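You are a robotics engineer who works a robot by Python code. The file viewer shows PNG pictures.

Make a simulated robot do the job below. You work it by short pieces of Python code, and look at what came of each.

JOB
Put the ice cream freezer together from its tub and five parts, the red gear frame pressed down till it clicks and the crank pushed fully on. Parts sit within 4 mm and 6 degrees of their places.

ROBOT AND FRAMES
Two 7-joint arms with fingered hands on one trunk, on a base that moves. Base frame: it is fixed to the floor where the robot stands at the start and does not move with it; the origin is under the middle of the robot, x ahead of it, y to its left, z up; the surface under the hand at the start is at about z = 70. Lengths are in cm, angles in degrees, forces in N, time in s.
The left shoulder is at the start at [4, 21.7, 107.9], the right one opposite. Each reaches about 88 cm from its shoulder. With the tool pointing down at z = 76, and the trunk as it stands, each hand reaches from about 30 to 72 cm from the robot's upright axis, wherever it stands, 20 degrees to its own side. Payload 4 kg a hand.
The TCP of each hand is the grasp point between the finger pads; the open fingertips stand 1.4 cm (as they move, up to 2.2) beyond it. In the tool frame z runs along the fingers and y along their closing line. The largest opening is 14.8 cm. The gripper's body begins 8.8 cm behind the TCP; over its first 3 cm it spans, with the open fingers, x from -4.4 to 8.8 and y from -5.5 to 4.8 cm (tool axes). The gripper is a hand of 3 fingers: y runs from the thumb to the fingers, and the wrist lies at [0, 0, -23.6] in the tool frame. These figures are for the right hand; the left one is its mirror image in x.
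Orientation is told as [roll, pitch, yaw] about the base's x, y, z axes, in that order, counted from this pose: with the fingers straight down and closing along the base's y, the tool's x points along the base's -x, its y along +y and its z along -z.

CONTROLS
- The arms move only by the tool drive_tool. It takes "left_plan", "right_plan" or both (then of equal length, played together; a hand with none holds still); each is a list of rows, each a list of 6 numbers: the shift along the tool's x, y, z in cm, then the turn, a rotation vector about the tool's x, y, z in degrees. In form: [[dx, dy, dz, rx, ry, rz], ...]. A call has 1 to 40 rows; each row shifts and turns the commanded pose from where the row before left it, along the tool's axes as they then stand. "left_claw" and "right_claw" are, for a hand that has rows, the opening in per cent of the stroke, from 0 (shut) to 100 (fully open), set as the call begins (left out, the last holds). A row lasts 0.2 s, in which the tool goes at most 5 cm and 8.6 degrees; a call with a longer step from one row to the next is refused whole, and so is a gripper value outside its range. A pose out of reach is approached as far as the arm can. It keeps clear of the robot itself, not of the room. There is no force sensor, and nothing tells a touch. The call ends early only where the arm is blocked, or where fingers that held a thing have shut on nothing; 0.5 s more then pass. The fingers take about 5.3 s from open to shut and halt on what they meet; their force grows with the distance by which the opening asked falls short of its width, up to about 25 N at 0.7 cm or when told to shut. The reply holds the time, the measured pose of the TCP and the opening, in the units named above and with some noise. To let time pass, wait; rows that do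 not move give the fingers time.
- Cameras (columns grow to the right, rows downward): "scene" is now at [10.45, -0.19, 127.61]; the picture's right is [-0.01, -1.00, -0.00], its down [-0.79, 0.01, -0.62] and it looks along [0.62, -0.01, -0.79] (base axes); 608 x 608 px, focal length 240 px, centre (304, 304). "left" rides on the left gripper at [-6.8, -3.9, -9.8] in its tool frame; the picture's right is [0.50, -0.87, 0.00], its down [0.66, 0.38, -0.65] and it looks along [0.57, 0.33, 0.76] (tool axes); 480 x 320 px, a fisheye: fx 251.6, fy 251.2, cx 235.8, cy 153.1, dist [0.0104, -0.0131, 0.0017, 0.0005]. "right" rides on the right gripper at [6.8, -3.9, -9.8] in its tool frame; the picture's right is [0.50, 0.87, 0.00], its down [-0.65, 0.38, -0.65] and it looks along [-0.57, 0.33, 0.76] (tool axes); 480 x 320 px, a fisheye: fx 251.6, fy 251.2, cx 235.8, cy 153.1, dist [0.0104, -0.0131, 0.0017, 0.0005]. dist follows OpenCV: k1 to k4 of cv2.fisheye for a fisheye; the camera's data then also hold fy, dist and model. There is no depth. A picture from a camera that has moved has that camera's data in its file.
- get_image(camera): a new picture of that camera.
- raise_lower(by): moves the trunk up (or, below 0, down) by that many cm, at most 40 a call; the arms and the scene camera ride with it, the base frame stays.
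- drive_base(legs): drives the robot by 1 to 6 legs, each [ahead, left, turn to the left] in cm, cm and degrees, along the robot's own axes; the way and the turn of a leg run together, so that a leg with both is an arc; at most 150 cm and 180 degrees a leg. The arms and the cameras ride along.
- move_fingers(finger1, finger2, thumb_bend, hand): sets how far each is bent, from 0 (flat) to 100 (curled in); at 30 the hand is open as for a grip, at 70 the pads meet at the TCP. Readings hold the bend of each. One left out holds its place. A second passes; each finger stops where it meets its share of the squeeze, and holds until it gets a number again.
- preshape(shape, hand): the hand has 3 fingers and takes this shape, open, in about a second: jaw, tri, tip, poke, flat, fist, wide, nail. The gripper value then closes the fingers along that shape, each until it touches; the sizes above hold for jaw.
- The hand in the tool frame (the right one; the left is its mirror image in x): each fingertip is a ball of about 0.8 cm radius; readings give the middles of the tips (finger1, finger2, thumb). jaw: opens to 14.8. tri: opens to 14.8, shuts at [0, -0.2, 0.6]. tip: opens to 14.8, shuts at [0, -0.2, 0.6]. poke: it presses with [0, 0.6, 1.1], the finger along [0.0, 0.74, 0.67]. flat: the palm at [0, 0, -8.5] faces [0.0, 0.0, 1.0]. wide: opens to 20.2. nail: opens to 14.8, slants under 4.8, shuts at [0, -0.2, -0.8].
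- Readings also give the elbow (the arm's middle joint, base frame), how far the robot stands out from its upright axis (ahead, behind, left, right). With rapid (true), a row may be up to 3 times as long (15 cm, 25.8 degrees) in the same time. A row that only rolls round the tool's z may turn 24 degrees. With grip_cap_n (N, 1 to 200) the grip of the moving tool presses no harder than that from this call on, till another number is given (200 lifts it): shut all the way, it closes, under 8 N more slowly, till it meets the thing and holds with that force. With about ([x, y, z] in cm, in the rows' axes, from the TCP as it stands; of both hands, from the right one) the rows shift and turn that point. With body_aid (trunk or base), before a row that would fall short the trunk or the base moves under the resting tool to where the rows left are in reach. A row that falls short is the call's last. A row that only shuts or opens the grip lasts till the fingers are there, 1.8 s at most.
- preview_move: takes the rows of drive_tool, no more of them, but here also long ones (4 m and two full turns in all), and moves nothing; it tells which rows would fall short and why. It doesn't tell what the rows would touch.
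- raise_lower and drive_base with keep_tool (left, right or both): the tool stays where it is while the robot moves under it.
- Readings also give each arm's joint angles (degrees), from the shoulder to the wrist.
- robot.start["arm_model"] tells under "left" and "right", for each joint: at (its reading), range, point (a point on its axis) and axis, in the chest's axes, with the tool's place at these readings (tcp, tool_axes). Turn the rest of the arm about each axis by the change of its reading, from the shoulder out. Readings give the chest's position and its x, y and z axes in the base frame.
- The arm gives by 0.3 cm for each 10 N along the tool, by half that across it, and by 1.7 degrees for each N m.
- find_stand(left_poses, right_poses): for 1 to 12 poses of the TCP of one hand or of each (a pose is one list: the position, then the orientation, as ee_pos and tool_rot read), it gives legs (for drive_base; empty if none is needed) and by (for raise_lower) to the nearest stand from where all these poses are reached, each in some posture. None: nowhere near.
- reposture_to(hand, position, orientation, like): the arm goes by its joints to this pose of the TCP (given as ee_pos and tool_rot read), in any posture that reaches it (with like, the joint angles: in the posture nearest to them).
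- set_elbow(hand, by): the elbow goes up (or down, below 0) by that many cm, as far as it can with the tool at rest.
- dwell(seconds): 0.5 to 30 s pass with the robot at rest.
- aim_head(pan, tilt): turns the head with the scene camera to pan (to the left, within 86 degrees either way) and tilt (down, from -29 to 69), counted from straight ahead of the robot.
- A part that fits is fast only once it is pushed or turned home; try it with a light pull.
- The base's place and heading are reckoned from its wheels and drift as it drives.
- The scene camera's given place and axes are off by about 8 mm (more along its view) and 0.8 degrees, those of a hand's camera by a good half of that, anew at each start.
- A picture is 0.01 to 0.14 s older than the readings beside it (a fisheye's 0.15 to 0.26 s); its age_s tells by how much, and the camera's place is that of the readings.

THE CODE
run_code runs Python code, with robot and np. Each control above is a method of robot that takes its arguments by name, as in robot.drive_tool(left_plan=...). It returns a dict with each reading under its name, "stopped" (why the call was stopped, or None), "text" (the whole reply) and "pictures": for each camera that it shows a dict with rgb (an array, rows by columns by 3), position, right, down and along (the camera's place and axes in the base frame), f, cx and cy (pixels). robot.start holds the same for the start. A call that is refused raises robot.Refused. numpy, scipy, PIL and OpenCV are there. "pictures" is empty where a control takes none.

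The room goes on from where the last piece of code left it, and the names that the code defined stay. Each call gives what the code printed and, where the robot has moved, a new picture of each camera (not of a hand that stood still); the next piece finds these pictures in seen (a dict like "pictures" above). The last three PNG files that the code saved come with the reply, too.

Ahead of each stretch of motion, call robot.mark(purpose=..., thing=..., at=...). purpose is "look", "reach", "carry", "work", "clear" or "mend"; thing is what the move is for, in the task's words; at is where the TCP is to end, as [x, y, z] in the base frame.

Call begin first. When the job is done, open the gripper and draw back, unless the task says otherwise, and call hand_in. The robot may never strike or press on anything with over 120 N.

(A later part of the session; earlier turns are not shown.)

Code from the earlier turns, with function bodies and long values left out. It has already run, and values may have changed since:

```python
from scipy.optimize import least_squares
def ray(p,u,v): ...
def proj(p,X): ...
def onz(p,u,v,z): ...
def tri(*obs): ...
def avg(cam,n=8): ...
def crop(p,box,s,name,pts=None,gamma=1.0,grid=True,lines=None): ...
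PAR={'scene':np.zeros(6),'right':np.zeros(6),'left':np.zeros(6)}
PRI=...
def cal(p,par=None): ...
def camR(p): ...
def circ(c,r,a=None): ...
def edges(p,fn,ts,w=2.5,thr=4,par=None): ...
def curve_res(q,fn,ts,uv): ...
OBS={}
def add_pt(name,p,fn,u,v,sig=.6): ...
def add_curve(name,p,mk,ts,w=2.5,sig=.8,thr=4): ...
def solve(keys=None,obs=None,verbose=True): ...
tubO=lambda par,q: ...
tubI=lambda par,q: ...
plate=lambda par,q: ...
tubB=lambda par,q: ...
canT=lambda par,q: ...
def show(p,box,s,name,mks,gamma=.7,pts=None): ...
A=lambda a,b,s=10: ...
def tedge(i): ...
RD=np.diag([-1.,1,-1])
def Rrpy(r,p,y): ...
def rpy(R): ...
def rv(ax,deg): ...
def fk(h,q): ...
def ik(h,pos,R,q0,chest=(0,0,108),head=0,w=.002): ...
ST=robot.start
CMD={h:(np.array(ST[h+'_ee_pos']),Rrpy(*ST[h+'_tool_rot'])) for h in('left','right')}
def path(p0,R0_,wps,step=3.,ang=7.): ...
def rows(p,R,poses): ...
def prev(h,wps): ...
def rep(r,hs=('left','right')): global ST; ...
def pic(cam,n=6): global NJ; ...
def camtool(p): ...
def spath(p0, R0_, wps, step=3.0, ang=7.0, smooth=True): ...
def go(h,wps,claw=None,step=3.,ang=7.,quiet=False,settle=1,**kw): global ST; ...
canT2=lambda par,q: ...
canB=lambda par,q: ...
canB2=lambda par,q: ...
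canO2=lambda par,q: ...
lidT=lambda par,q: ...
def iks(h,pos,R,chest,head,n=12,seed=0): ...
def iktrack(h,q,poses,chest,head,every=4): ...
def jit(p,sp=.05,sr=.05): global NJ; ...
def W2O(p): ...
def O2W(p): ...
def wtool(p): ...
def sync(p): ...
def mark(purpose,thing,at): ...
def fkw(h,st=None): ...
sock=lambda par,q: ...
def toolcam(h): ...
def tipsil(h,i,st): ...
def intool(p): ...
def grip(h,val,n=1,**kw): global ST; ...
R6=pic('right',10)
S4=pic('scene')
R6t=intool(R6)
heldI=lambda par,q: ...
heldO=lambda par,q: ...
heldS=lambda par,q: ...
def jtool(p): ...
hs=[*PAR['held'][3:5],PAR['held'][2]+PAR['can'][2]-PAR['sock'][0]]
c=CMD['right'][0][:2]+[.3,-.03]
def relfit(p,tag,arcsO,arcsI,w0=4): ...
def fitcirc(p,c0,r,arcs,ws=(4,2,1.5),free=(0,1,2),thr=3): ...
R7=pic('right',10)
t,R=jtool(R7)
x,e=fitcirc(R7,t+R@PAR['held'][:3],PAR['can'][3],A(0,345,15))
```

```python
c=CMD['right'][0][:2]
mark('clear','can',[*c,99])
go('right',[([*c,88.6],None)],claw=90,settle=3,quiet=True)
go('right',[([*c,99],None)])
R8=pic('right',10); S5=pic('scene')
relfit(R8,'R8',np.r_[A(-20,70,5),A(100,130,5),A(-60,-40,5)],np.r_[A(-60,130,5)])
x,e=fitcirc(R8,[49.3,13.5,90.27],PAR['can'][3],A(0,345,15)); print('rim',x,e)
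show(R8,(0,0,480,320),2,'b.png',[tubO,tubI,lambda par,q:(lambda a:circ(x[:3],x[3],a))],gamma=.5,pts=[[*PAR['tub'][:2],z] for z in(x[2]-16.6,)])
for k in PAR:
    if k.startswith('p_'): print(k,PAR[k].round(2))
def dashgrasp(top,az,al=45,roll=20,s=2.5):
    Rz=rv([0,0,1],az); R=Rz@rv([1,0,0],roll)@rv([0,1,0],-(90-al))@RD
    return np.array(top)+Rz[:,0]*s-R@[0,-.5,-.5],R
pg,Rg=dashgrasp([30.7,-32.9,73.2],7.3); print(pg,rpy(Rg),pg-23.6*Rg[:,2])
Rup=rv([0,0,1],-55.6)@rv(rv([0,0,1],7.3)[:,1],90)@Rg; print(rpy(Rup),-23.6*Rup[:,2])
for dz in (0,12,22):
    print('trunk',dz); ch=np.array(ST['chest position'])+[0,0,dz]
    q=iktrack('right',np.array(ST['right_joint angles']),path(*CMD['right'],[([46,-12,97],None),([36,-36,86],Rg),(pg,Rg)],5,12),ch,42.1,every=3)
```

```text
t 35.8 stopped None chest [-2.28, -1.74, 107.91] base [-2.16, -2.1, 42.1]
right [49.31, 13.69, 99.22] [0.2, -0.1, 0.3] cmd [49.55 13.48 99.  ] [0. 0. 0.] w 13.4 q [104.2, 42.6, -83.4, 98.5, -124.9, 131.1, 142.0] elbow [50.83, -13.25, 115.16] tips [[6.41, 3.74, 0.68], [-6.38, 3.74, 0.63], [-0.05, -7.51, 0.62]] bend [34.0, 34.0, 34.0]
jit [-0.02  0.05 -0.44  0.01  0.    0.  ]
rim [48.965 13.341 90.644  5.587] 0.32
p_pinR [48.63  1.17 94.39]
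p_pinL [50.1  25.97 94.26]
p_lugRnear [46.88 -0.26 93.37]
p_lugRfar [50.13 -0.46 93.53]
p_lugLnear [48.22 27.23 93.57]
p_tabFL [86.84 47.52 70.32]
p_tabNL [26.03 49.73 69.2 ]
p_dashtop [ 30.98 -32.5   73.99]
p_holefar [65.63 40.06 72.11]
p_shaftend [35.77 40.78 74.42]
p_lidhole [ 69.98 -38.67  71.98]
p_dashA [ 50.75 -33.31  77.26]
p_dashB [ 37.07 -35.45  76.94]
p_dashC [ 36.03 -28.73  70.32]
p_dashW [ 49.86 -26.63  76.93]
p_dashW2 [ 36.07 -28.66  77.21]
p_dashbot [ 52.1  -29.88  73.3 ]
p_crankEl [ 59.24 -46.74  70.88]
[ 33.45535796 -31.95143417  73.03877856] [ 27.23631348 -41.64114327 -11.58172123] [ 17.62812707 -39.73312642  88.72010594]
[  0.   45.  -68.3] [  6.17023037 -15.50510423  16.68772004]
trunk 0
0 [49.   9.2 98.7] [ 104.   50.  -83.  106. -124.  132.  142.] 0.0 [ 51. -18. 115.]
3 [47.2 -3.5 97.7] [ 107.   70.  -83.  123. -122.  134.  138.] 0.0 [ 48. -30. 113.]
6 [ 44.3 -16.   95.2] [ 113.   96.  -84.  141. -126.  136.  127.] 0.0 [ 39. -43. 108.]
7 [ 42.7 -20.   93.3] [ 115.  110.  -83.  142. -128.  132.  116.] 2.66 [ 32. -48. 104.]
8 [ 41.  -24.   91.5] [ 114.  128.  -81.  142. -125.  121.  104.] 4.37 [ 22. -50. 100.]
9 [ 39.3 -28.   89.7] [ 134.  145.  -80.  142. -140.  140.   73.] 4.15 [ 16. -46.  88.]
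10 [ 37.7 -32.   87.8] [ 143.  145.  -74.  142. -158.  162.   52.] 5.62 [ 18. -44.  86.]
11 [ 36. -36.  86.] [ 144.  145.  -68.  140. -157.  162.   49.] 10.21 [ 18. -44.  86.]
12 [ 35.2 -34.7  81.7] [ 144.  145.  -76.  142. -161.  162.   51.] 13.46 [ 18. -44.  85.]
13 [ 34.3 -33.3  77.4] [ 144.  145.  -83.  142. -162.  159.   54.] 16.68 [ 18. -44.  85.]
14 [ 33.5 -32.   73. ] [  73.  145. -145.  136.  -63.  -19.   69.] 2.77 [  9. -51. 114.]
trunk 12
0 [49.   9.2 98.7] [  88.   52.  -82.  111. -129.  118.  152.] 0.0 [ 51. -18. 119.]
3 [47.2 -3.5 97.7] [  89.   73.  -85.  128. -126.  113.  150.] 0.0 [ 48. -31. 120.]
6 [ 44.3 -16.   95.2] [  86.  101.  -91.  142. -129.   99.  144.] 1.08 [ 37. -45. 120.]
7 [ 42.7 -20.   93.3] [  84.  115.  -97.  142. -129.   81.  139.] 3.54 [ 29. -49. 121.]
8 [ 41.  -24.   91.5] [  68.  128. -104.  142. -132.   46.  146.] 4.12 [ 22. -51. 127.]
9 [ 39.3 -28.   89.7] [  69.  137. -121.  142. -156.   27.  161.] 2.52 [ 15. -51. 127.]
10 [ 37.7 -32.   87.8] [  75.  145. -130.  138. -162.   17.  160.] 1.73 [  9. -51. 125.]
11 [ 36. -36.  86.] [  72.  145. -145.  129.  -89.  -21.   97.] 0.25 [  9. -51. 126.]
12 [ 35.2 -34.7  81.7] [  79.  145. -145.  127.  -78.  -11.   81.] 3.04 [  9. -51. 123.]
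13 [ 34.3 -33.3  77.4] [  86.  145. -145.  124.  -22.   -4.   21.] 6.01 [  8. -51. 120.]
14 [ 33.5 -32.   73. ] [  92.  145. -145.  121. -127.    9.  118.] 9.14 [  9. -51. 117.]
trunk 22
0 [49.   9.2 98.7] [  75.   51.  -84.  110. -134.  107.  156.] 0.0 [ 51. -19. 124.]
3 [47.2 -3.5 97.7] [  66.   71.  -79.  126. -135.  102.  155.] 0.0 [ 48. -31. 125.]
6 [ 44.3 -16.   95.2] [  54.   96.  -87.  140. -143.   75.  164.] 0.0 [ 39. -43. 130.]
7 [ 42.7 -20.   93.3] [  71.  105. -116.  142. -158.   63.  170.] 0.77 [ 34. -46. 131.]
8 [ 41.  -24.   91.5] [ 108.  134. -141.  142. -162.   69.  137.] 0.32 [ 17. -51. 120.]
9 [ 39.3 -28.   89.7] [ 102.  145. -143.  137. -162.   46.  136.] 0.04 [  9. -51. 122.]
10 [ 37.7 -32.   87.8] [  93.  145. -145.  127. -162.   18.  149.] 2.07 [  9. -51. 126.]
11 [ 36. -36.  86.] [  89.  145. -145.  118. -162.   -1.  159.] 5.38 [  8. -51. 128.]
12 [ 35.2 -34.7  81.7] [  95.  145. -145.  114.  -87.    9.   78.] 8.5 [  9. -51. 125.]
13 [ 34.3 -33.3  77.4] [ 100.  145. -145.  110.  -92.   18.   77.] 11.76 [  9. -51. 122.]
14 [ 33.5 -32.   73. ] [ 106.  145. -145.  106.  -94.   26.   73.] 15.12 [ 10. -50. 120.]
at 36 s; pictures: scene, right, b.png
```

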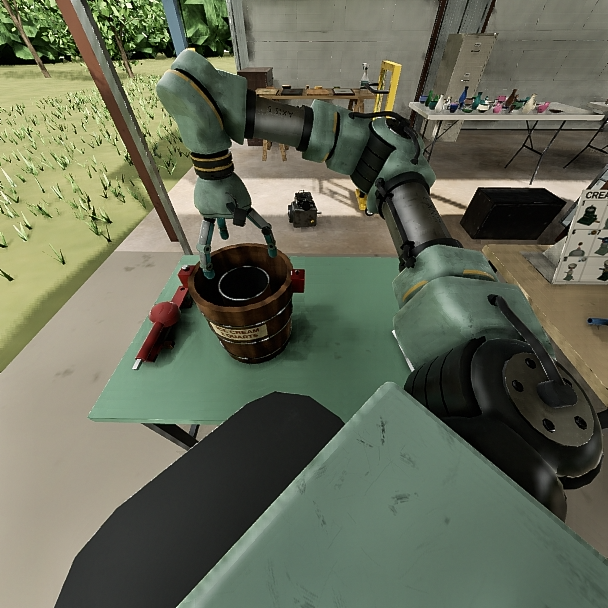

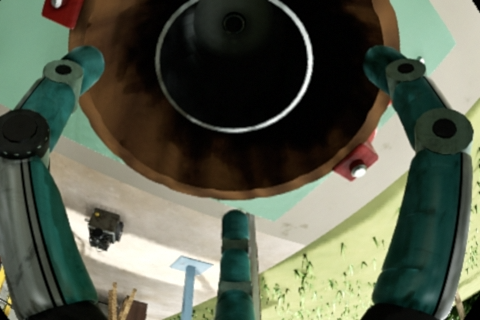

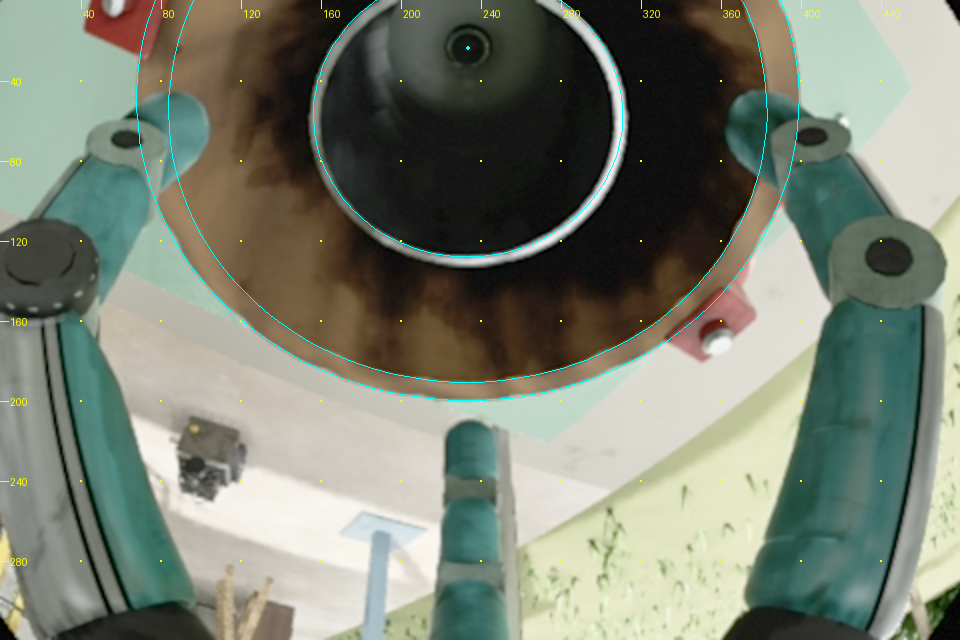

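```python
print(fitcirc(R8,[49.3,13.5,90.27],PAR['canO'][0],A(0,345,15),ws=(1.5,1.5,1.)),fitcirc(R8,[49.3,13.5,90.27],PAR['can'][3],A(0,345,15),ws=(1.5,1.5,1.)))
ch=np.array(ST['chest position'])
for q,el in sorted(iks('right',pg,Rg,ch,42.1,30),key=lambda a:a[1][0]): print(q.round(),el.round())
q0=np.array(ST['right_joint angles'])
for hd,ch in((0,[-2.2,-2,108]),(0,[-2.2,-2,118]),(15,[-2.2,-2,115]),(42,[-20,-2,108]),(20,[-1,-12,122])):
    print('stand',hd,ch); ch=np.array(ch)
    p0,R_,_=fk('right',q0); Rc=rv([0,0,1],hd)
    q=iktrack('right',q0,path(Rc@p0+ch,Rc@R_,[(pg-8*Rg[:,2]+[3,0,2],Rg),(pg,Rg),([52,-30,96],rv(rv([0,0,1],7.3)[:,1],90)@Rg),([50,-10,117],Rup),([49.3,13.5,117],Rup),([49.3,13.5,92.2],Rup)],5,12),ch,hd,every=4)
```

```text
4.  116. -133.] [ 39. -43. 106.]
[ 127.   88.  105.  135.  -39. -116.  124.] [ 39. -43. 106.]
[ -63.   92.  -65.  135.  -38. -117.  125.] [ 39. -43. 106.]
[ 104.   87.  127.  135.   63.  118. -134.] [ 39. -42. 106.]
[  99.   87.  132.  135.  -37. -119.  126.] [ 40. -42. 106.]
[  85.   86.  145.  135.   62.  121. -136.] [ 40. -42. 105.]
stand 0 [-2.2, -2, 108]
0 [ 43.7 -26.5  96.2] [  99.   51.  -79.  114. -127.  123.  147.] 0.0 [ 26. -50. 112.]
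3 [ 36.2 -31.4  86.7] [  86.   82.  -89.  142. -135.   76.  149.] 1.92 [ 10. -59. 107.]
4 [ 33.6 -33.   83.5] [  83.   94. -102.  142. -139.   49.  145.] 2.86 [  2. -60. 107.]
5 [ 31.1 -34.6  80.4] [  81.  102. -117.  142. -160.   27.  155.] 1.41 [ -3. -60. 107.]
6 [ 32.3 -33.3  76.7] [ 108.  100. -145.  141. -162.   33.  152.] 1.53 [ -2. -60. 104.]
7 [ 33.5 -32.   73. ] [ 104.   94. -145.  136. -162.   26.  158.] 4.22 [  2. -60. 105.]
8 [ 35.8 -31.7  75.9] [ 105.   81. -141.  138. -161.   41.  166.] 0.0 [  9. -59. 108.]
12 [ 45.  -30.7  87.4] [ 117.   47. -131.   92.  -79.   86.  102.] 0.0 [ 26. -49. 118.]
15 [ 52. -30.  96.] [ 107.   18. -145.   34.  -99.  162.   36.] 4.0 [ 36. -33. 116.]
16 [ 51.7 -26.7  99.5] [ 110.   17. -145.   36.  -90.  162.   49.] 3.36 [ 36. -33. 118.]
17 [ 51.3 -23.3 103. ] [ 113.   17. -145.   36.  -82.  162.   60.] 2.29 [ 35. -32. 120.]
18 [ 51.  -20.  106.5] [ 116.   15. -145.   34.  -75.  162.   72.] 0.91 [ 35. -31. 121.]
20 [ 50.3 -13.3 113.5] [ 127.   16. -142.   46.  -42.  130.  121.] 0.0 [ 31. -32. 127.]
24 [ 49.6   4.1 117. ] [ 130.    3. -135.   49.  -23.  104.  155.] 0.0 [ 31. -24. 130.]
28 [ 49.3  13.5 107.1] [ 123.   -4. -133.   54.  -15.   83.  162.] 0.0 [ 33. -19. 126.]
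31 [49.3 13.5 92.2] [ 111.   -3. -133.   63.  -14.   64.  161.] 0.0 [ 36. -20. 119.]
stand 0 [-2.2, -2, 118]
0 [ 44.1 -26.3 105.3] [  98.   50.  -80.  113. -127.  122.  147.] 0.0 [ 27. -50. 122.]
3 [ 37.6 -30.4  92.8] [  74.   75.  -82.  142. -145.   84.  156.] 0.19 [ 13. -58. 115.]
4 [ 35.4 -31.8  88.7] [  67.   83.  -92.  142. -156.   61.  160.] 1.02 [  8. -59. 115.]
8 [ 33.5 -32.   73. ] [ -27.   54.  -12.  122. -161.   34.  123.] 0.0 [ -6. -53.  97.]
12 [ 42.7 -31.   84.5] [  45.   54.  -45.  105. -139.  113.  100.] 0.0 [ 20. -52. 103.]
16 [ 52. -30.  96.] [  93.   14. -145.   21. -101.  162.   30.] 2.83 [ 38. -31. 118.]
17 [ 51.7 -26.7  99.5] [  97.   14. -145.   24.  -92.  162.   42.] 1.78 [ 37. -31. 120.]
18 [ 51.3 -23.3 103. ] [ 100.   14. -145.   25.  -85.  162.   54.] 0.41 [ 37. -31. 122.]
20 [ 50.7 -16.7 110. ] [ 112.   23. -129.   51.  -56.  123.  115.] 0.0 [ 34. -36. 129.]
24 [ 49.7  -0.6 117. ] [ 120.   18. -121.   67.  -36.   87.  164.] 0.0 [ 33. -32. 135.]
28 [ 49.3  13.5 112. ] [ 115.   -0. -122.   59.  -27.   75.  170.] 0.0 [ 35. -21. 132.]
32 [49.3 13.5 92.2] [  95.    0. -122.   60.  -34.   59.  168.] 0.0 [ 38. -21. 119.]
stand 15 [-2.2, -2, 115]
0 [ 48.1 -14.5 103.2] [  99.   51.  -80.  114. -127.  125.  148.] 0.0 [ 38. -41. 120.]
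3 [ 40.8 -23.1  93.4] [  90.   79.  -90.  142. -136.   93.  156.] 2.34 [ 26. -53. 115.]
4 [ 38.4 -26.   90.1] [  92.   92. -104.  142. -137.   72.  152.] 4.57 [ 18. -57. 114.]
5 [ 36.  -28.8  86.9] [  79.  104. -110.  142. -148.   45.  156.] 4.74 [ 10. -58. 115.]
6 [ 33.5 -31.7  83.6] [  95.  117. -136.  142. -162.   34.  152.] 2.65 [  2. -58. 111.]
8 [ 32.3 -33.3  76.7] [ 121.  145. -145.  135. -134.   46.   93.] 1.83 [-10. -50.  98.]
9 [ 33.5 -32.   73. ] [ 126.  145. -145.  130. -129.   50.   85.] 5.03 [ -8. -49.  96.]
10 [ 35.8 -31.7  75.9] [ 139.  145. -145.  134. -144.   79.   88.] 2.29 [ -4. -48.  91.]
11 [ 38.1 -31.5  78.8] [ 158.  145. -145.  134. -159.  116.   77.] 1.63 [  5. -46.  87.]
12 [ 40.4 -31.2  81.6] [ 167.  139. -145.  129. -162.  135.   72.] 4.2 [ 10. -47.  89.]
13 [ 42.7 -31.   84.5] [ 168.  130. -145.  126. -156.  142.   75.] 8.11 [ 12. -50.  93.]
16 [ 49.7 -30.2  93.1] [ 109.   52. -134.   68.  -86.  119.   81.] 0.0 [ 37. -42. 121.]
20 [ 51.  -20.  106.5] [ 115.   48. -125.   64.  -73.  129.  112.] 0.0 [ 37. -40. 125.]
24 [ 49.9  -5.3 117. ] [ 133.   43. -128.   83.  -42.   87.  170.] 0.0 [ 34. -38. 133.]
28 [ 49.3  13.5 117. ] [ 132.   14. -138.   73.  -14.   73.  170.] 0.0 [ 36. -21. 138.]
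32 [49.3 13.5 97.2] [ 113.   18. -136.   83.  -15.   47.  169.] 0.0 [ 42. -22. 127.]
33 [49.3 13.5 92.2] [ 108.   18. -136.   82.  -15.   44.  167.] 0.0 [ 43. -22. 124.]
stand 42 [-20, -2, 108]
0 [31.3  9.  97.7] [ 103.   51.  -82.  111. -126.  128.  147.] 0.0 [ 33. -19. 114.]
4 [31.2 -8.4 90.8] [  98.   88.  -85.  142. -134.  109.  150.] 1.0 [ 25. -40. 109.]
5 [ 31.2 -12.8  89. ] [ 100.  100.  -92.  142. -134.   99.  144.] 2.53 [ 19. -45. 107.]
6 [ 31.2 -17.1  87.3] [  98.  113.  -95.  142. -133.   85.  138.] 3.0 [ 12. -49. 106.]
7 [ 31.2 -21.5  85.6] [  93.  125.  -99.  142. -133.   67.  136.] 2.3 [  5. -51. 107.]
8 [ 31.1 -25.9  83.8] [  93.  135. -106.  142. -137.   55.  135.] 0.51 [ -2. -52. 106.]
12 [ 33.5 -32.   73. ] [ 108.  144. -130.  122. -132.   31.  116.] 0.0 [ -7. -50.  97.]
16 [ 42.7 -31.   84.5] [  86.  105.  -88.   90. -106.   98.   93.] 0.0 [ 17. -47. 109.]
19 [ 49.7 -30.2  93.1] [ 112.   64. -145.   20. -119.  162.   23.] 3.12 [ 32. -28. 112.]
20 [ 52. -30.  96.] [ 116.   64. -145.   29. -122.  162.   32.] 9.09 [ 31. -28. 113.]
21 [ 51.7 -26.7  99.5] [ 123.   65. -145.   33. -116.  162.   48.] 8.72 [ 30. -29. 115.]
22 [ 51.3 -23.3 103. ] [ 129.   65. -145.   34. -109.  162.   63.] 7.65 [ 30. -30. 117.]
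23 [ 51.  -20.  106.5] [ 132.   63. -145.   33. -103.  162.   76.] 6.04 [ 30. -29. 118.]
24 [ 50.7 -16.7 110. ] [ 134.   60. -145.   30.  -98.  162.   87.] 4.16 [ 30. -28. 120.]
25 [ 50.3 -13.3 113.5] [ 135.   56. -145.   25.  -93.  162.   97.] 2.24 [ 30. -26. 122.]
26 [ 50. -10. 117.] [ 134.   51. -145.   19.  -89.  162.  107.] 0.52 [ 30. -23. 123.]
28 [ 49.7  -0.6 117. ] [ 130.   47. -131.   26.  -75.  139.  136.] 0.0 [ 30. -20. 124.]
31 [ 49.3  13.5 117. ] [ 119.   30. -124.   11.  -70.  134.  144.] 0.38 [ 30.  -8. 122.]
32 [ 49.3  13.5 112. ] [ 119.   41. -118.   34.  -64.  112.  160.] 0.0 [ 31. -14. 121.]
36 [49.3 13.5 92.2] [ 101.   52. -113.   56.  -55.   82.  167.] 0.0 [ 34. -19. 112.]
stand 20 [-1, -12, 122]
0 [ 50.  -18.9 109.7] [  99.   49.  -80.  113. -128.  125.  150.] 0.0 [ 43. -46. 126.]
3 [ 42.9 -24.8  98.7] [  88.   67.  -90.  142. -142.  101.  168.] 2.32 [ 37. -55. 121.]
4 [ 40.6 -26.8  95. ] [  86.   73. -101.  142. -148.   86.  170.] 5.44 [ 34. -58. 120.]
5 [ 38.2 -28.7  91.4] [  46.   82.  -77.  142. -162.   70.  170.] 7.17 [ 28. -62. 117.]
6 [ 35.8 -30.7  87.7] [ -36.   35.   20.  142. -162.   79.  108.] 6.5 [  3. -57.  96.]
7 [ 33.5 -32.6  84. ] [ -44.   16.   24.  142. -162.   67.   91.] 3.35 [ -7. -49.  95.]
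8 [ 31.1 -34.6  80.4] [ -52.   11.   24.  140. -155.   52.   86.] 0.0 [-12. -48.  98.]
11 [ 35.8 -31.7  75.9] [ -37.   15.   21.  132. -162.   72.   85.] 1.86 [ -4. -47.  92.]
12 [ 38.1 -31.5  78.8] [ -29.   54.   -1.  134. -162.   74.  130.] 1.54 [ 13. -61. 102.]
16 [ 47.4 -30.5  90.3] [  42.   57.  -39.   97. -138.  135.  102.] 0.0 [ 35. -53. 108.]
20 [ 51.3 -23.3 103. ] [  66.   46.  -48.   72. -139.  162.  104.] 0.0 [ 42. -46. 113.]
24 [ 50. -10. 117.] [  64.   27.  -12.   96. -155.  162.  169.] 0.0 [ 44. -35. 110.]
26 [ 49.7  -0.6 117. ] [  67.   15.  -16.   88. -162.  158.  170.] 1.14 [ 45. -27. 111.]
27 [ 49.6   4.1 117. ] [  70.    9.  -18.   81. -162.  153.  170.] 2.31 [ 45. -24. 112.]
28 [ 49.4   8.8 117. ] [  73.    4.  -19.   72. -162.  147.  170.] 3.15 [ 44. -20. 114.]
29 [ 49.3  13.5 117. ] [  77.   -2.  -20.   61. -162.  141.  170.] 3.64 [ 43. -16. 116.]
30 [ 49.3  13.5 112. ] [  70.   -2.  -20.   65. -162.  137.  170.] 3.6 [ 42. -17. 112.]
31 [ 49.3  13.5 107.1] [  63.   -2.  -19.   68. -162.  133.  170.] 3.31 [ 41. -17. 108.]
32 [ 49.3  13.5 102.1] [  57.   -2.  -19.   70. -162.  129.  170.] 2.8 [ 40. -18. 105.]
33 [49.3 13.5 97.2] [  52.   -2.  -19.   70. -162.  123.  170.] 2.09 [ 38. -19. 102.]
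34 [49.3 13.5 92.2] [  47.   -2.  -19.   69. -162.  118.  170.] 1.21 [ 36. -19.  99.]
at 36 s; pictures: none, as the robot has not moved
```

```python
import time
def emu(h,stand,wps,verbose=False):
    xb,yb,hd,dz=stand; b=ST['robot x, y, heading']; Rr=rv([0,0,1],b[2]-hd)
    w2=[(Rr@(np.array(p,float)-[xb,yb,dz])+[b[0],b[1],0],Rr@R) for p,R in wps]
    rw=rows(*CMD[h],path(*CMD[h],w2,200,170))
    return robot.preview_move(**{h+'_plan':rw})['text'].split('\n')[0]
def dashgrasp(top,az,al=45,roll=20,s=2.5,mir=False):
    Rz=rv([0,0,1],az); R=Rz@rv([1,0,0],roll)@rv([0,1,0],-(90-al))@RD; off=R@[0,.5 if mir else -.5,-.5]
    if mir: R=R@rv([0,0,1],60)
    return np.array(top)+Rz[:,0]*s-off,R
def dashplan(mir,roll,fy):
    pg,Rg=dashgrasp([30.9,-32.5,73.5],7.1,roll=roll,mir=mir); ay=rv([0,0,1],7.1)[:,1]
    U=lambda a,y:rv([0,0,1],y)@rv(ay,a)@Rg
    return [(pg-6*Rg[:,2]+[0,0,6],Rg),(pg,Rg),(pg+[7,1,15],U(45,0)),([44,-27,99],U(80,fy*.4)),([46,-12,116],U(90,fy*.9)),([49.3,13.5,116],U(90,fy)),([49.3,13.5,92.2],U(90,fy))]
t0=time.time()
for stand in [(-2.2,-2,42,15),(-2.2,-2,0,15),(-2.2,-2,-20,10),(-15,-2,0,0),(-15,-2,0,12),(-22,-2,0,0),(-22,-10,42,10)]:
    for mir,roll in((False,20),(True,-20)):
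        for fy in(-55.4,-145.4):
            print(stand,mir,fy,emu('right',stand,dashplan(mir,roll,fy))[:150])
print(time.time()-t0)
```

```text
(-2.2, -2, 42, 15) False -55.4 right hand would fall short: row 1, 2, 3, 4 (row 1: joint 4 at its end (1 is at the shoulder); short by 42.0 cm and 34.0 degrees; another posture of t
(-2.2, -2, 42, 15) False -145.4 right hand would fall short: row 1, 2, 3, 4, 5, 6, 7 (row 1: joint 4 at its end (1 is at the shoulder); short by 42.0 cm and 34.0 degrees; another pos
(-2.2, -2, 42, 15) True -55.4 right hand would fall short: row 1, 2, 3, 4, 5, 6, 7 (row 1: joint 4, 7 at its end (1 is at the shoulder); short by 40.6 cm and 45.0 degrees; another 
(-2.2, -2, 42, 15) True -145.4 right hand would fall short: row 1, 2, 3, 4, 5, 6, 7 (row 1: joint 4, 7 at its end (1 is at the shoulder); short by 40.6 cm and 45.0 degrees; another 
(-2.2, -2, 0, 15) False -55.4 right hand would fall short: row 1, 2 (row 1: joint 4 at its end (1 is at the shoulder); short by 15.2 cm and 26.0 degrees; another posture of the arm
(-2.2, -2, 0, 15) False -145.4 right hand would fall short: row 1, 2, 5, 6, 7 (row 1: joint 4 at its end (1 is at the shoulder); short by 15.2 cm and 26.0 degrees; another posture o
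(-2.2, -2, 0, 15) True -55.4 right hand would fall short: row 1, 2, 3, 6, 7 (row 1: joint 4, 7 at its end (1 is at the shoulder); short by 17.8 cm and 24.0 degrees; no clear postu
(-2.2, -2, 0, 15) True -145.4 right hand would fall short: row 1, 2, 3, 5, 6, 7 (row 1: joint 4, 7 at its end (1 is at the shoulder); short by 17.8 cm and 24.0 degrees; another pos
(-2.2, -2, -20, 10) False -55.4 right hand would fall short: row 6, 7 (row 6: joint 2 at its end (1 is at the shoulder); short by 6.6 cm and 1.0 degrees; no clear posture reaches the
(-2.2, -2, -20, 10) False -145.4 right hand would fall short: row 5, 6, 7 (row 5: joint 5, 7 at its end (1 is at the shoulder); short by 13.0 cm and 42.0 degrees; another posture of t
(-2.2, -2, -20, 10) True -55.4 right hand would fall short: row 1, 2, 3, 5, 6, 7 (row 1: joint 5, 7 at its end (1 is at the shoulder); short by 10.9 cm and 20.0 degrees; no clear po
(-2.2, -2, -20, 10) True -145.4 right hand would fall short: row 1, 2, 3, 5, 6, 7 (row 1: joint 5, 7 at its end (1 is at the shoulder); short by 10.9 cm and 20.0 degrees; another pos
(-15, -2, 0, 0) False -55.4 right hand would fall short: row 4, 5, 6, 7 (row 4: the arm is stretched; short by 2.6 cm and 9.0 degrees; no clear posture reaches the last pose from
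(-15, -2, 0, 0) False -145.4 right hand would fall short: row 5, 6, 7 (row 5: joint 5, 7 at its end (1 is at the shoulder); short by 12.1 cm and 39.0 degrees; another posture of t
(-15, -2, 0, 0) True -55.4 right hand would fall short: row 1, 2, 3, 4, 5, 6, 7 (row 1: joint 5, 7 at its end (1 is at the shoulder); short by 5.0 cm and 14.0 degrees; no clear 
(-15, -2, 0, 0) True -145.4 right hand would fall short: row 1, 2, 3, 4, 5, 6, 7 (row 1: joint 5, 7 at its end (1 is at the shoulder); short by 5.0 cm and 14.0 degrees; another p
(-15, -2, 0, 12) False -55.4 right hand would fall short: row 4, 5, 6, 7 (row 4: the arm is stretched; short by 1.9 cm and 7.0 degrees; no clear posture reaches the last pose from
(-15, -2, 0, 12) False -145.4 right hand would fall short: row 5, 6, 7 (row 5: joint 5, 7 at its end (1 is at the shoulder); short by 12.2 cm and 40.0 degrees; another posture of t
(-15, -2, 0, 12) True -55.4 right hand would fall short: row 1, 2, 3, 4, 5, 6, 7 (row 1: joint 5, 7 at its end (1 is at the shoulder); short by 11.3 cm and 19.0 degrees; no clear
(-15, -2, 0, 12) True -145.4 right hand would fall short: row 1, 2, 3, 4, 5, 6, 7 (row 1: joint 5, 7 at its end (1 is at the shoulder); short by 11.3 cm and 19.0 degrees; another 
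(-22, -2, 0, 0) False -55.4 right hand would fall short: row 4, 5, 6, 7 (row 4: the arm is stretched; short by 8.1 cm and 29.0 degrees; no clear posture reaches the last pose fro
(-22, -2, 0, 0) False -145.4 right hand would fall short: row 4, 5, 6, 7 (row 4: the arm is stretched; short by 6.6 cm and 39.0 degrees; another posture of the arm reaches the las
(-22, -2, 0, 0) True -55.4 right hand would fall short: row 1, 2, 3, 4, 5, 6, 7 (row 1: joint 5, 7 at its end (1 is at the shoulder); short by 3.9 cm and 11.0 degrees; no clear 
(-22, -2, 0, 0) True -145.4 right hand would fall short: row 1, 2, 3, 4, 5, 6, 7 (row 1: joint 5, 7 at its end (1 is at the shoulder); short by 3.9 cm and 11.0 degrees; another p
(-22, -10, 42, 10) False -55.4 right hand would fall short: row 1, 2, 6 (row 1: joint 4 at its end (1 is at the shoulder); short by 24.5 cm and 25.0 degrees; another posture of the 
(-22, -10, 42, 10) False -145.4 right hand would fall short: row 1, 2, 5, 6, 7 (row 1: joint 4 at its end (1 is at the shoulder); short by 24.5 cm and 25.0 degrees; another posture o
(-22, -10, 42, 10) True -55.4 right hand would fall short: row 1, 2, 3, 5, 6, 7 (row 1: joint 4, 7 at its end (1 is at the shoulder); short by 23.2 cm and 33.0 degrees; no clear po
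(-22, -10, 42, 10) True -145.4 right hand would fall short: row 1, 2, 3, 5, 6, 7 (row 1: joint 4, 7 at its end (1 is at the shoulder); short by 23.2 cm and 33.0 degrees; another pos
40.17510390281677
at 36 s; pictures: scene
```

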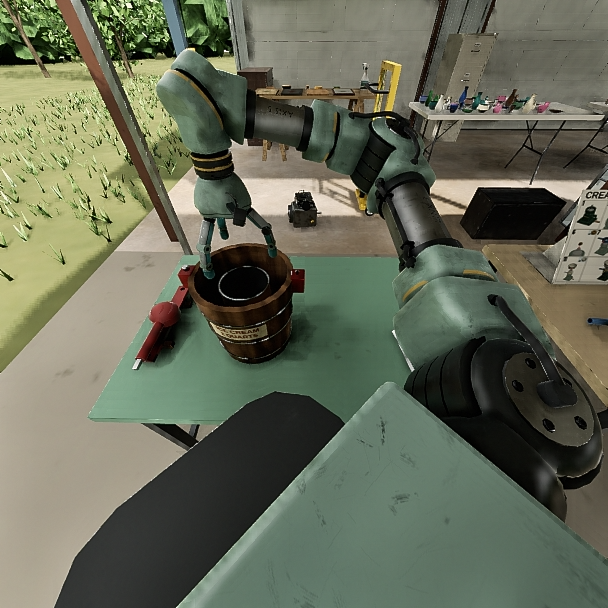

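```python
def dashplan2(hd,roll=20):
    pg,Rg=dashgrasp([30.9,-32.5,73.5],7.1,roll=roll); ay=rv([0,0,1],7.1)[:,1]
    U=lambda a,y:rv([0,0,1],y)@rv(ay,a)@Rg
    b=np.array([-2.2,-2.1,0]); T=lambda z:rv([0,0,1],hd-42)@(np.array([49.3,13.5,z])-b)+b; fy=-55.4+hd-42
    return [(pg-6*Rg[:,2]+[0,0,5],Rg),(pg,Rg),(pg+[7,1,15],U(45,0)),([44,-32,98],U(80,fy*.3)),(T(116),U(90,fy)),(T(92.2),U(90,fy))]
for stand in [(-2.2,-2.1,-20,0),(-2.2,-2.1,-20,5),(-2.2,-2.1,-20,10),(-2.2,-2.1,-28,0),(-2.2,-2.1,-35,0)]:
    print(stand,emu('right',stand,dashplan2(stand[2]))[:250])
crop(S5,(500,170,608,330),6,'a.png')
print(fitcirc(R8,[49.3,13.5,90.27],PAR['canO'][0],A(0,345,15),ws=(1.5,1.5,1.)),fitcirc(R8,[49.3,13.5,90.27],PAR['can'][3],A(0,345,15),ws=(1.5,1.5,1.)))
```

```text
(-2.2, -2.1, -20, 0) right hand would fall short: row 5, 6 (row 5: joint 6, 7 at its end (1 is at the shoulder); short by 3.2 cm and 12.0 degrees; another posture of the arm reaches the last pose; with body_aid the robot looks for a place from which the rows are in reach
(-2.2, -2.1, -20, 5) right hand would fall short: row 5, 6 (row 5: joint 6, 7 at its end (1 is at the shoulder); short by 2.8 cm and 11.0 degrees; another posture of the arm reaches the last pose; with body_aid the robot looks for a place from which the rows are in reach
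(-2.2, -2.1, -20, 10) right hand would fall short: row 5, 6 (row 5: joint 6, 7 at its end (1 is at the shoulder); short by 2.2 cm and 9.0 degrees; another posture of the arm reaches the last pose; with body_aid the robot looks for a place from which the rows are in reach)
(-2.2, -2.1, -28, 0) right hand would fall short: row 5, 6 (row 5: joint 3, 7 at its end (1 is at the shoulder); short by 4.5 cm and 15.0 degrees; another posture of the arm reaches the last pose; with body_aid the robot looks for a place from which the rows are in reach
(-2.2, -2.1, -35, 0) right hand would fall short: row 4, 5, 6 (row 4: the arm is stretched; short by 2.2 cm and 11.0 degrees; another posture of the arm reaches the last pose; with body_aid the robot looks for a place from which the rows are in reach)
(array([49.363, 13.578, 90.099,  5.921]), 0.06) (array([49.408, 13.568, 89.981,  5.587]), 0.06)
at 36 s; pictures: scene, a.png
```

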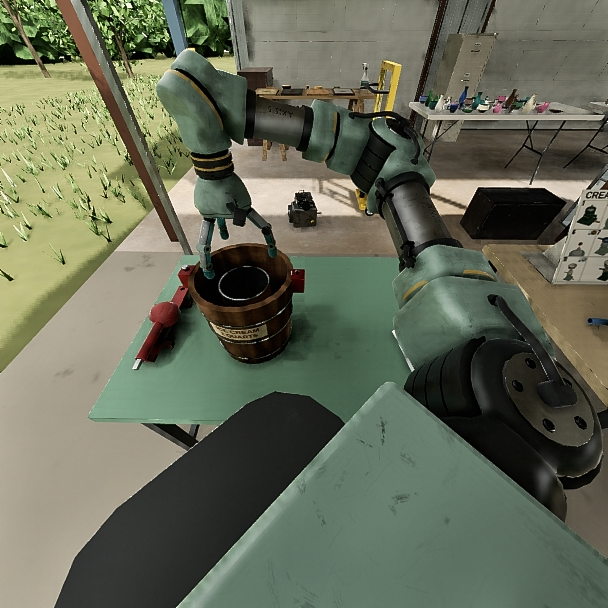

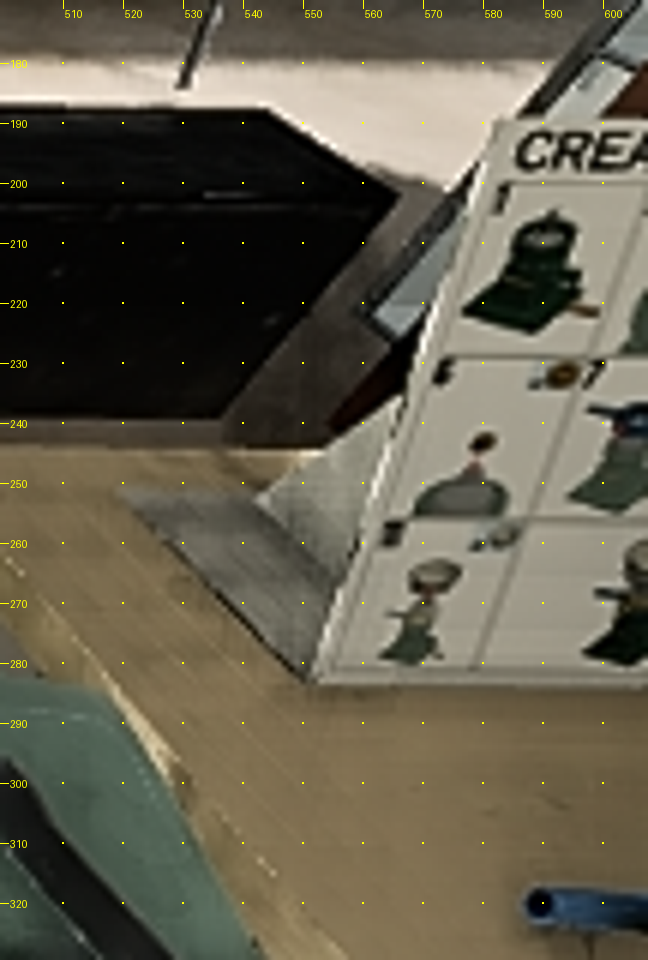

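```python
pg,Rg=dashgrasp([30.9,-32.5,73.5],7.1)
mark('reach','dasher',pg)
r=robot.drive_base(legs=[[0,0,-61]]); rep(r)
EP=2; PAR['ep2']=np.zeros(3); PRI['ep2']=(np.zeros(3),np.array([.5,.5,1.]))
R9=pic('right'); S6=pic('scene'); L3=pic('left')
PT=[PAR[k] for k in PAR if k.startswith('p_')]
M=[tubO,tubI,tubB,lidT]
show(R9,(0,0,480,320),2,'a.png',M,pts=PT); show(L3,(0,0,480,320),2,'b.png',M,pts=PT); show(S6,(0,150,400,608),2,'c.png',M,pts=PT)
```

```text
t 38.9 stopped None chest [-2.12, -1.99, 107.98] base [-2.21, -1.7, -17.5]
left [60.31, 20.95, 102.15] [-0.1, -0.3, 102.4] cmd [  9.61  63.49 102.16] [ -0.2  -0.3 162. ] w 14.77 q [120.6, 50.8, -108.7, 74.5, -117.4, 125.1, 8.2] elbow [37.34, 35.83, 119.97] tips [[-7.08, 4.09, 0.62], [7.09, 4.2, 0.59], [0.04, -8.13, 0.59]] bend [30.0, 30.0, 30.0]
right [37.19, -38.62, 99.17] [0.2, 0.0, -59.3] cmd [49.55 13.48 99.  ] [0. 0. 0.] w 13.4 q [104.2, 42.7, -83.4, 98.5, -124.9, 131.1, 142.0] elbow [14.72, -53.66, 115.13] tips [[6.41, 3.74, 0.68], [-6.38, 3.74, 0.63], [-0.05, -7.51, 0.62]] bend [34.0, 34.0, 34.0]
at 39 s; pictures: scene, right, left, a.png, b.png, c.png
```

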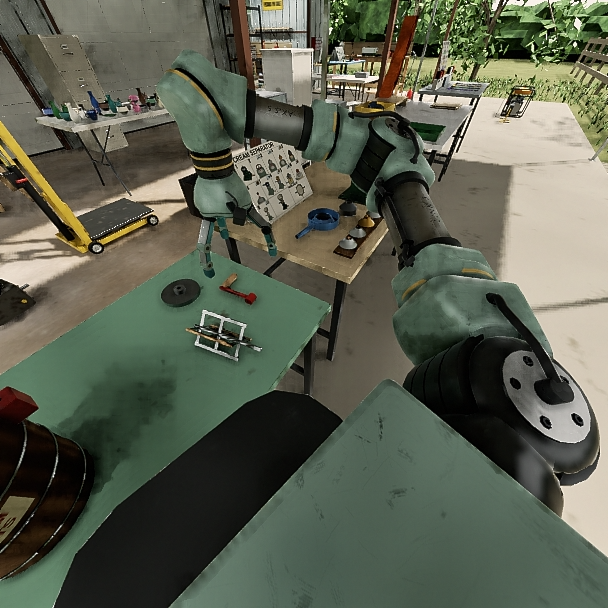

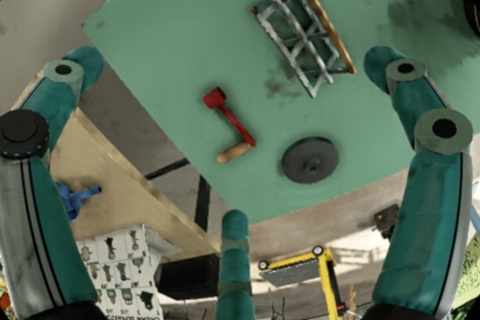

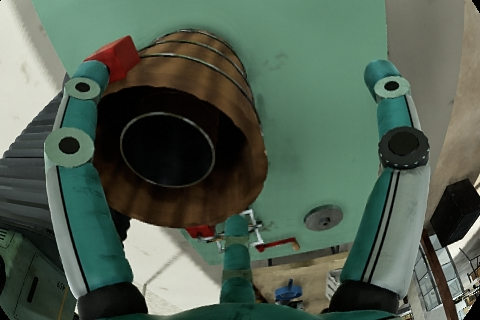

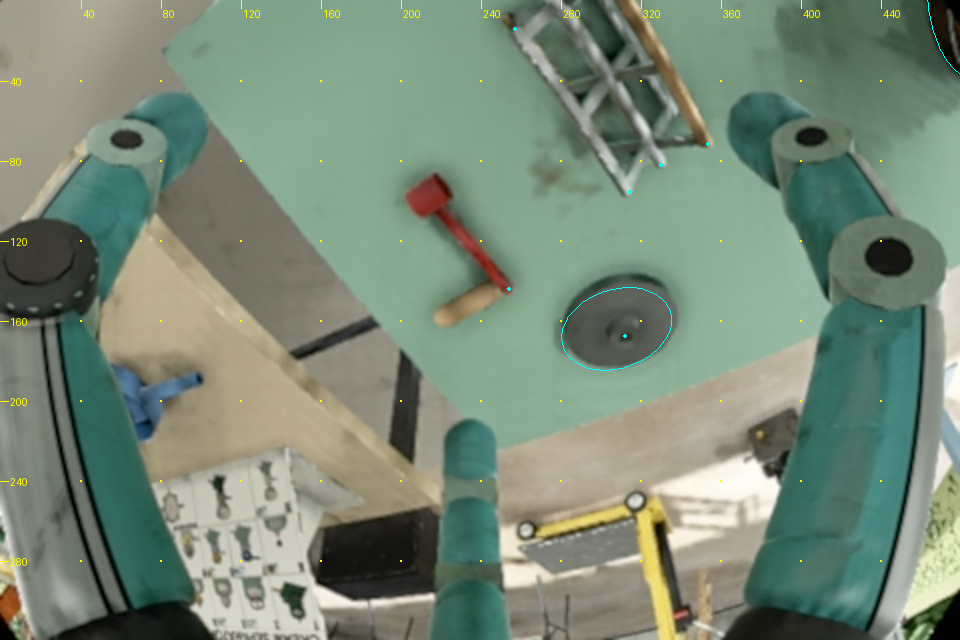

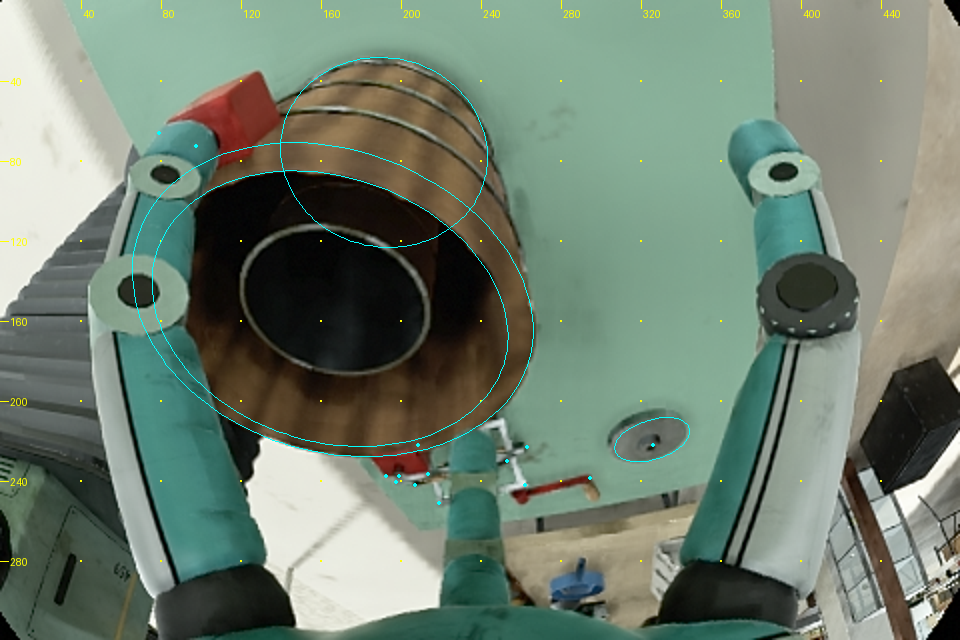

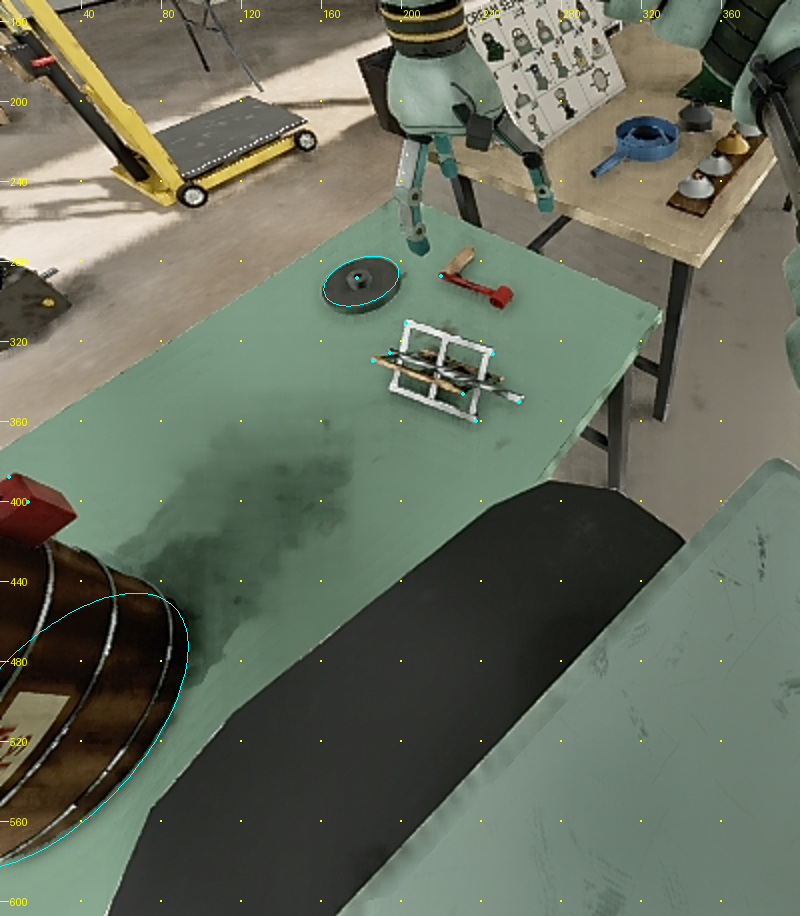

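```python
for p in (R9,L3): jit(p,.12,.12)
jit(S6)
def reg(keys,tags,verbose=True):
    solve(keys,[n for n in OBS if n.split('_')[-1] in tags],verbose)
for it,w in enumerate((2.5,1.5)):
    add_curve('tubO_L3',L3,tubO,np.r_[A(-130,-110),A(-60,-10)],w); add_curve('tubI_L3',L3,tubI,A(10,100),w); add_curve('tubB_L3',L3,tubB,A(0,70),w)
    add_curve('tf_L3',L3,tedge(1),A(10,26,4),w+1);add_curve('tn_L3',L3,tedge(0),A(32,46,4),w+1)
    add_curve('tr_R9',R9,tedge(3),np.r_[A(24,28,2),A(36,82,6)],w+1);add_curve('tf_R9',R9,tedge(1),A(-52,-22,5),w+1);add_curve('tn_R9',R9,tedge(0),A(-58,-54,2),w+1)
    add_curve('tr_S6',S6,tedge(3),A(26,70,6),w+1);add_curve('tf_S6',S6,tedge(1),A(-52,10,6),w+1);add_curve('tn_S6',S6,tedge(0),A(-56,-22,5),w+1);add_curve('tubB_S6',S6,tubB,A(170,250),w)
    reg(['ep2',R9['jit'],L3['jit'],S6['jit']],('L3','R9','S6'),it==1)
sync(R9);sync(L3)
print(fitcirc(L3,[49.3,13.5,90.2],PAR['can'][3],A(0,345,15),ws=(1.5,1.5,1.)))
pg,Rg=dashgrasp([30.9,-32.5,73.6],7.1)
pre=pg-5*Rg[:,2]+[0,0,3.5]; ay=rv([0,0,1],7.1)[:,1]
U=lambda a,y:rv([0,0,1],y)@rv(ay,a)@Rg
prev('right',[(pre,Rg),(pg,Rg),(pg+[7,1,15],U(45,0)),([44,-32,98],U(80,-30))])
```

```text
ep2 [-0.19  0.13  0.07] +- [0.08 0.11 0.1 ]
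{'tubB_L3': 0.73}
sync [ 37.25 -38.54  99.2 ] [  0.15  -0.2  -59.36]
sync [ 60.18  21.26 102.13] [ -0.19  -0.23 102.43]
(array([49.492, 13.73 , 90.61 ,  5.587]), 0.2)
every row is in reach
right fingertips at the last pose, as now bent (base frame): [[42.3, -25.7, 101.4], [50.3, -32.5, 94.0], [38.7, -37.4, 97.1]]
at 39 s; pictures: scene
```

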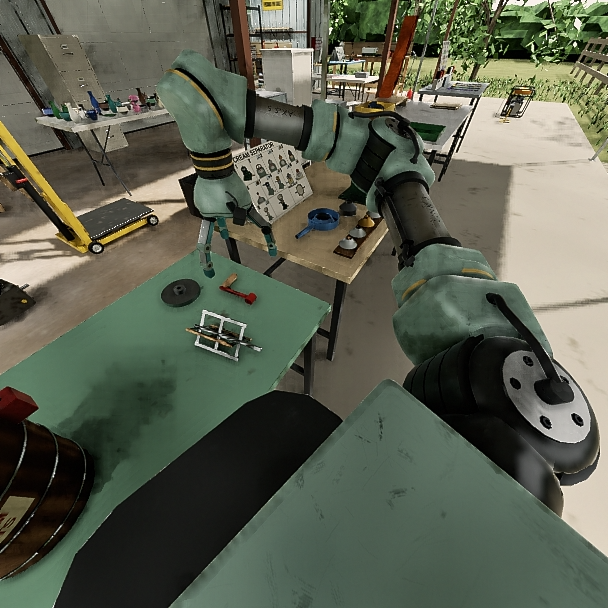

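```python
go('right',[(pre,Rg)],claw=29,ang=5)
R10=pic('right',10); S7=pic('scene',10)
print(wtool(R10)[0],rpy(wtool(R10)[1]))
show(R10,(120,0,380,220),4,'a.png',[],pts=PT); show(S7,(170,280,330,400),7,'c.png',[],pts=PT)
```

```text
t 42.8 stopped None chest [-2.17, -2.01, 107.98] base [-2.21, -1.69, -17.5]
right [30.45, -33.42, 80.25] [27.5, -41.8, -12.0] cmd [ 30.3  -33.2   80.26] [ 27.2 -41.6 -11.8] w 4.19 q [49.2, 74.8, -73.9, 140.4, -153.0, 46.1, 141.0] elbow [-5.97, -59.6, 100.38] tips [[2.44, 1.41, 0.57], [-2.45, 1.44, 0.61], [0.06, -2.86, 0.59]] bend [59.0, 58.0, 58.0]
[ 30.27519347 -33.36191817  80.19918687] [ 27.36264902 -41.79263456 -11.95111567]
at 43 s; pictures: scene, right, a.png, c.png
```

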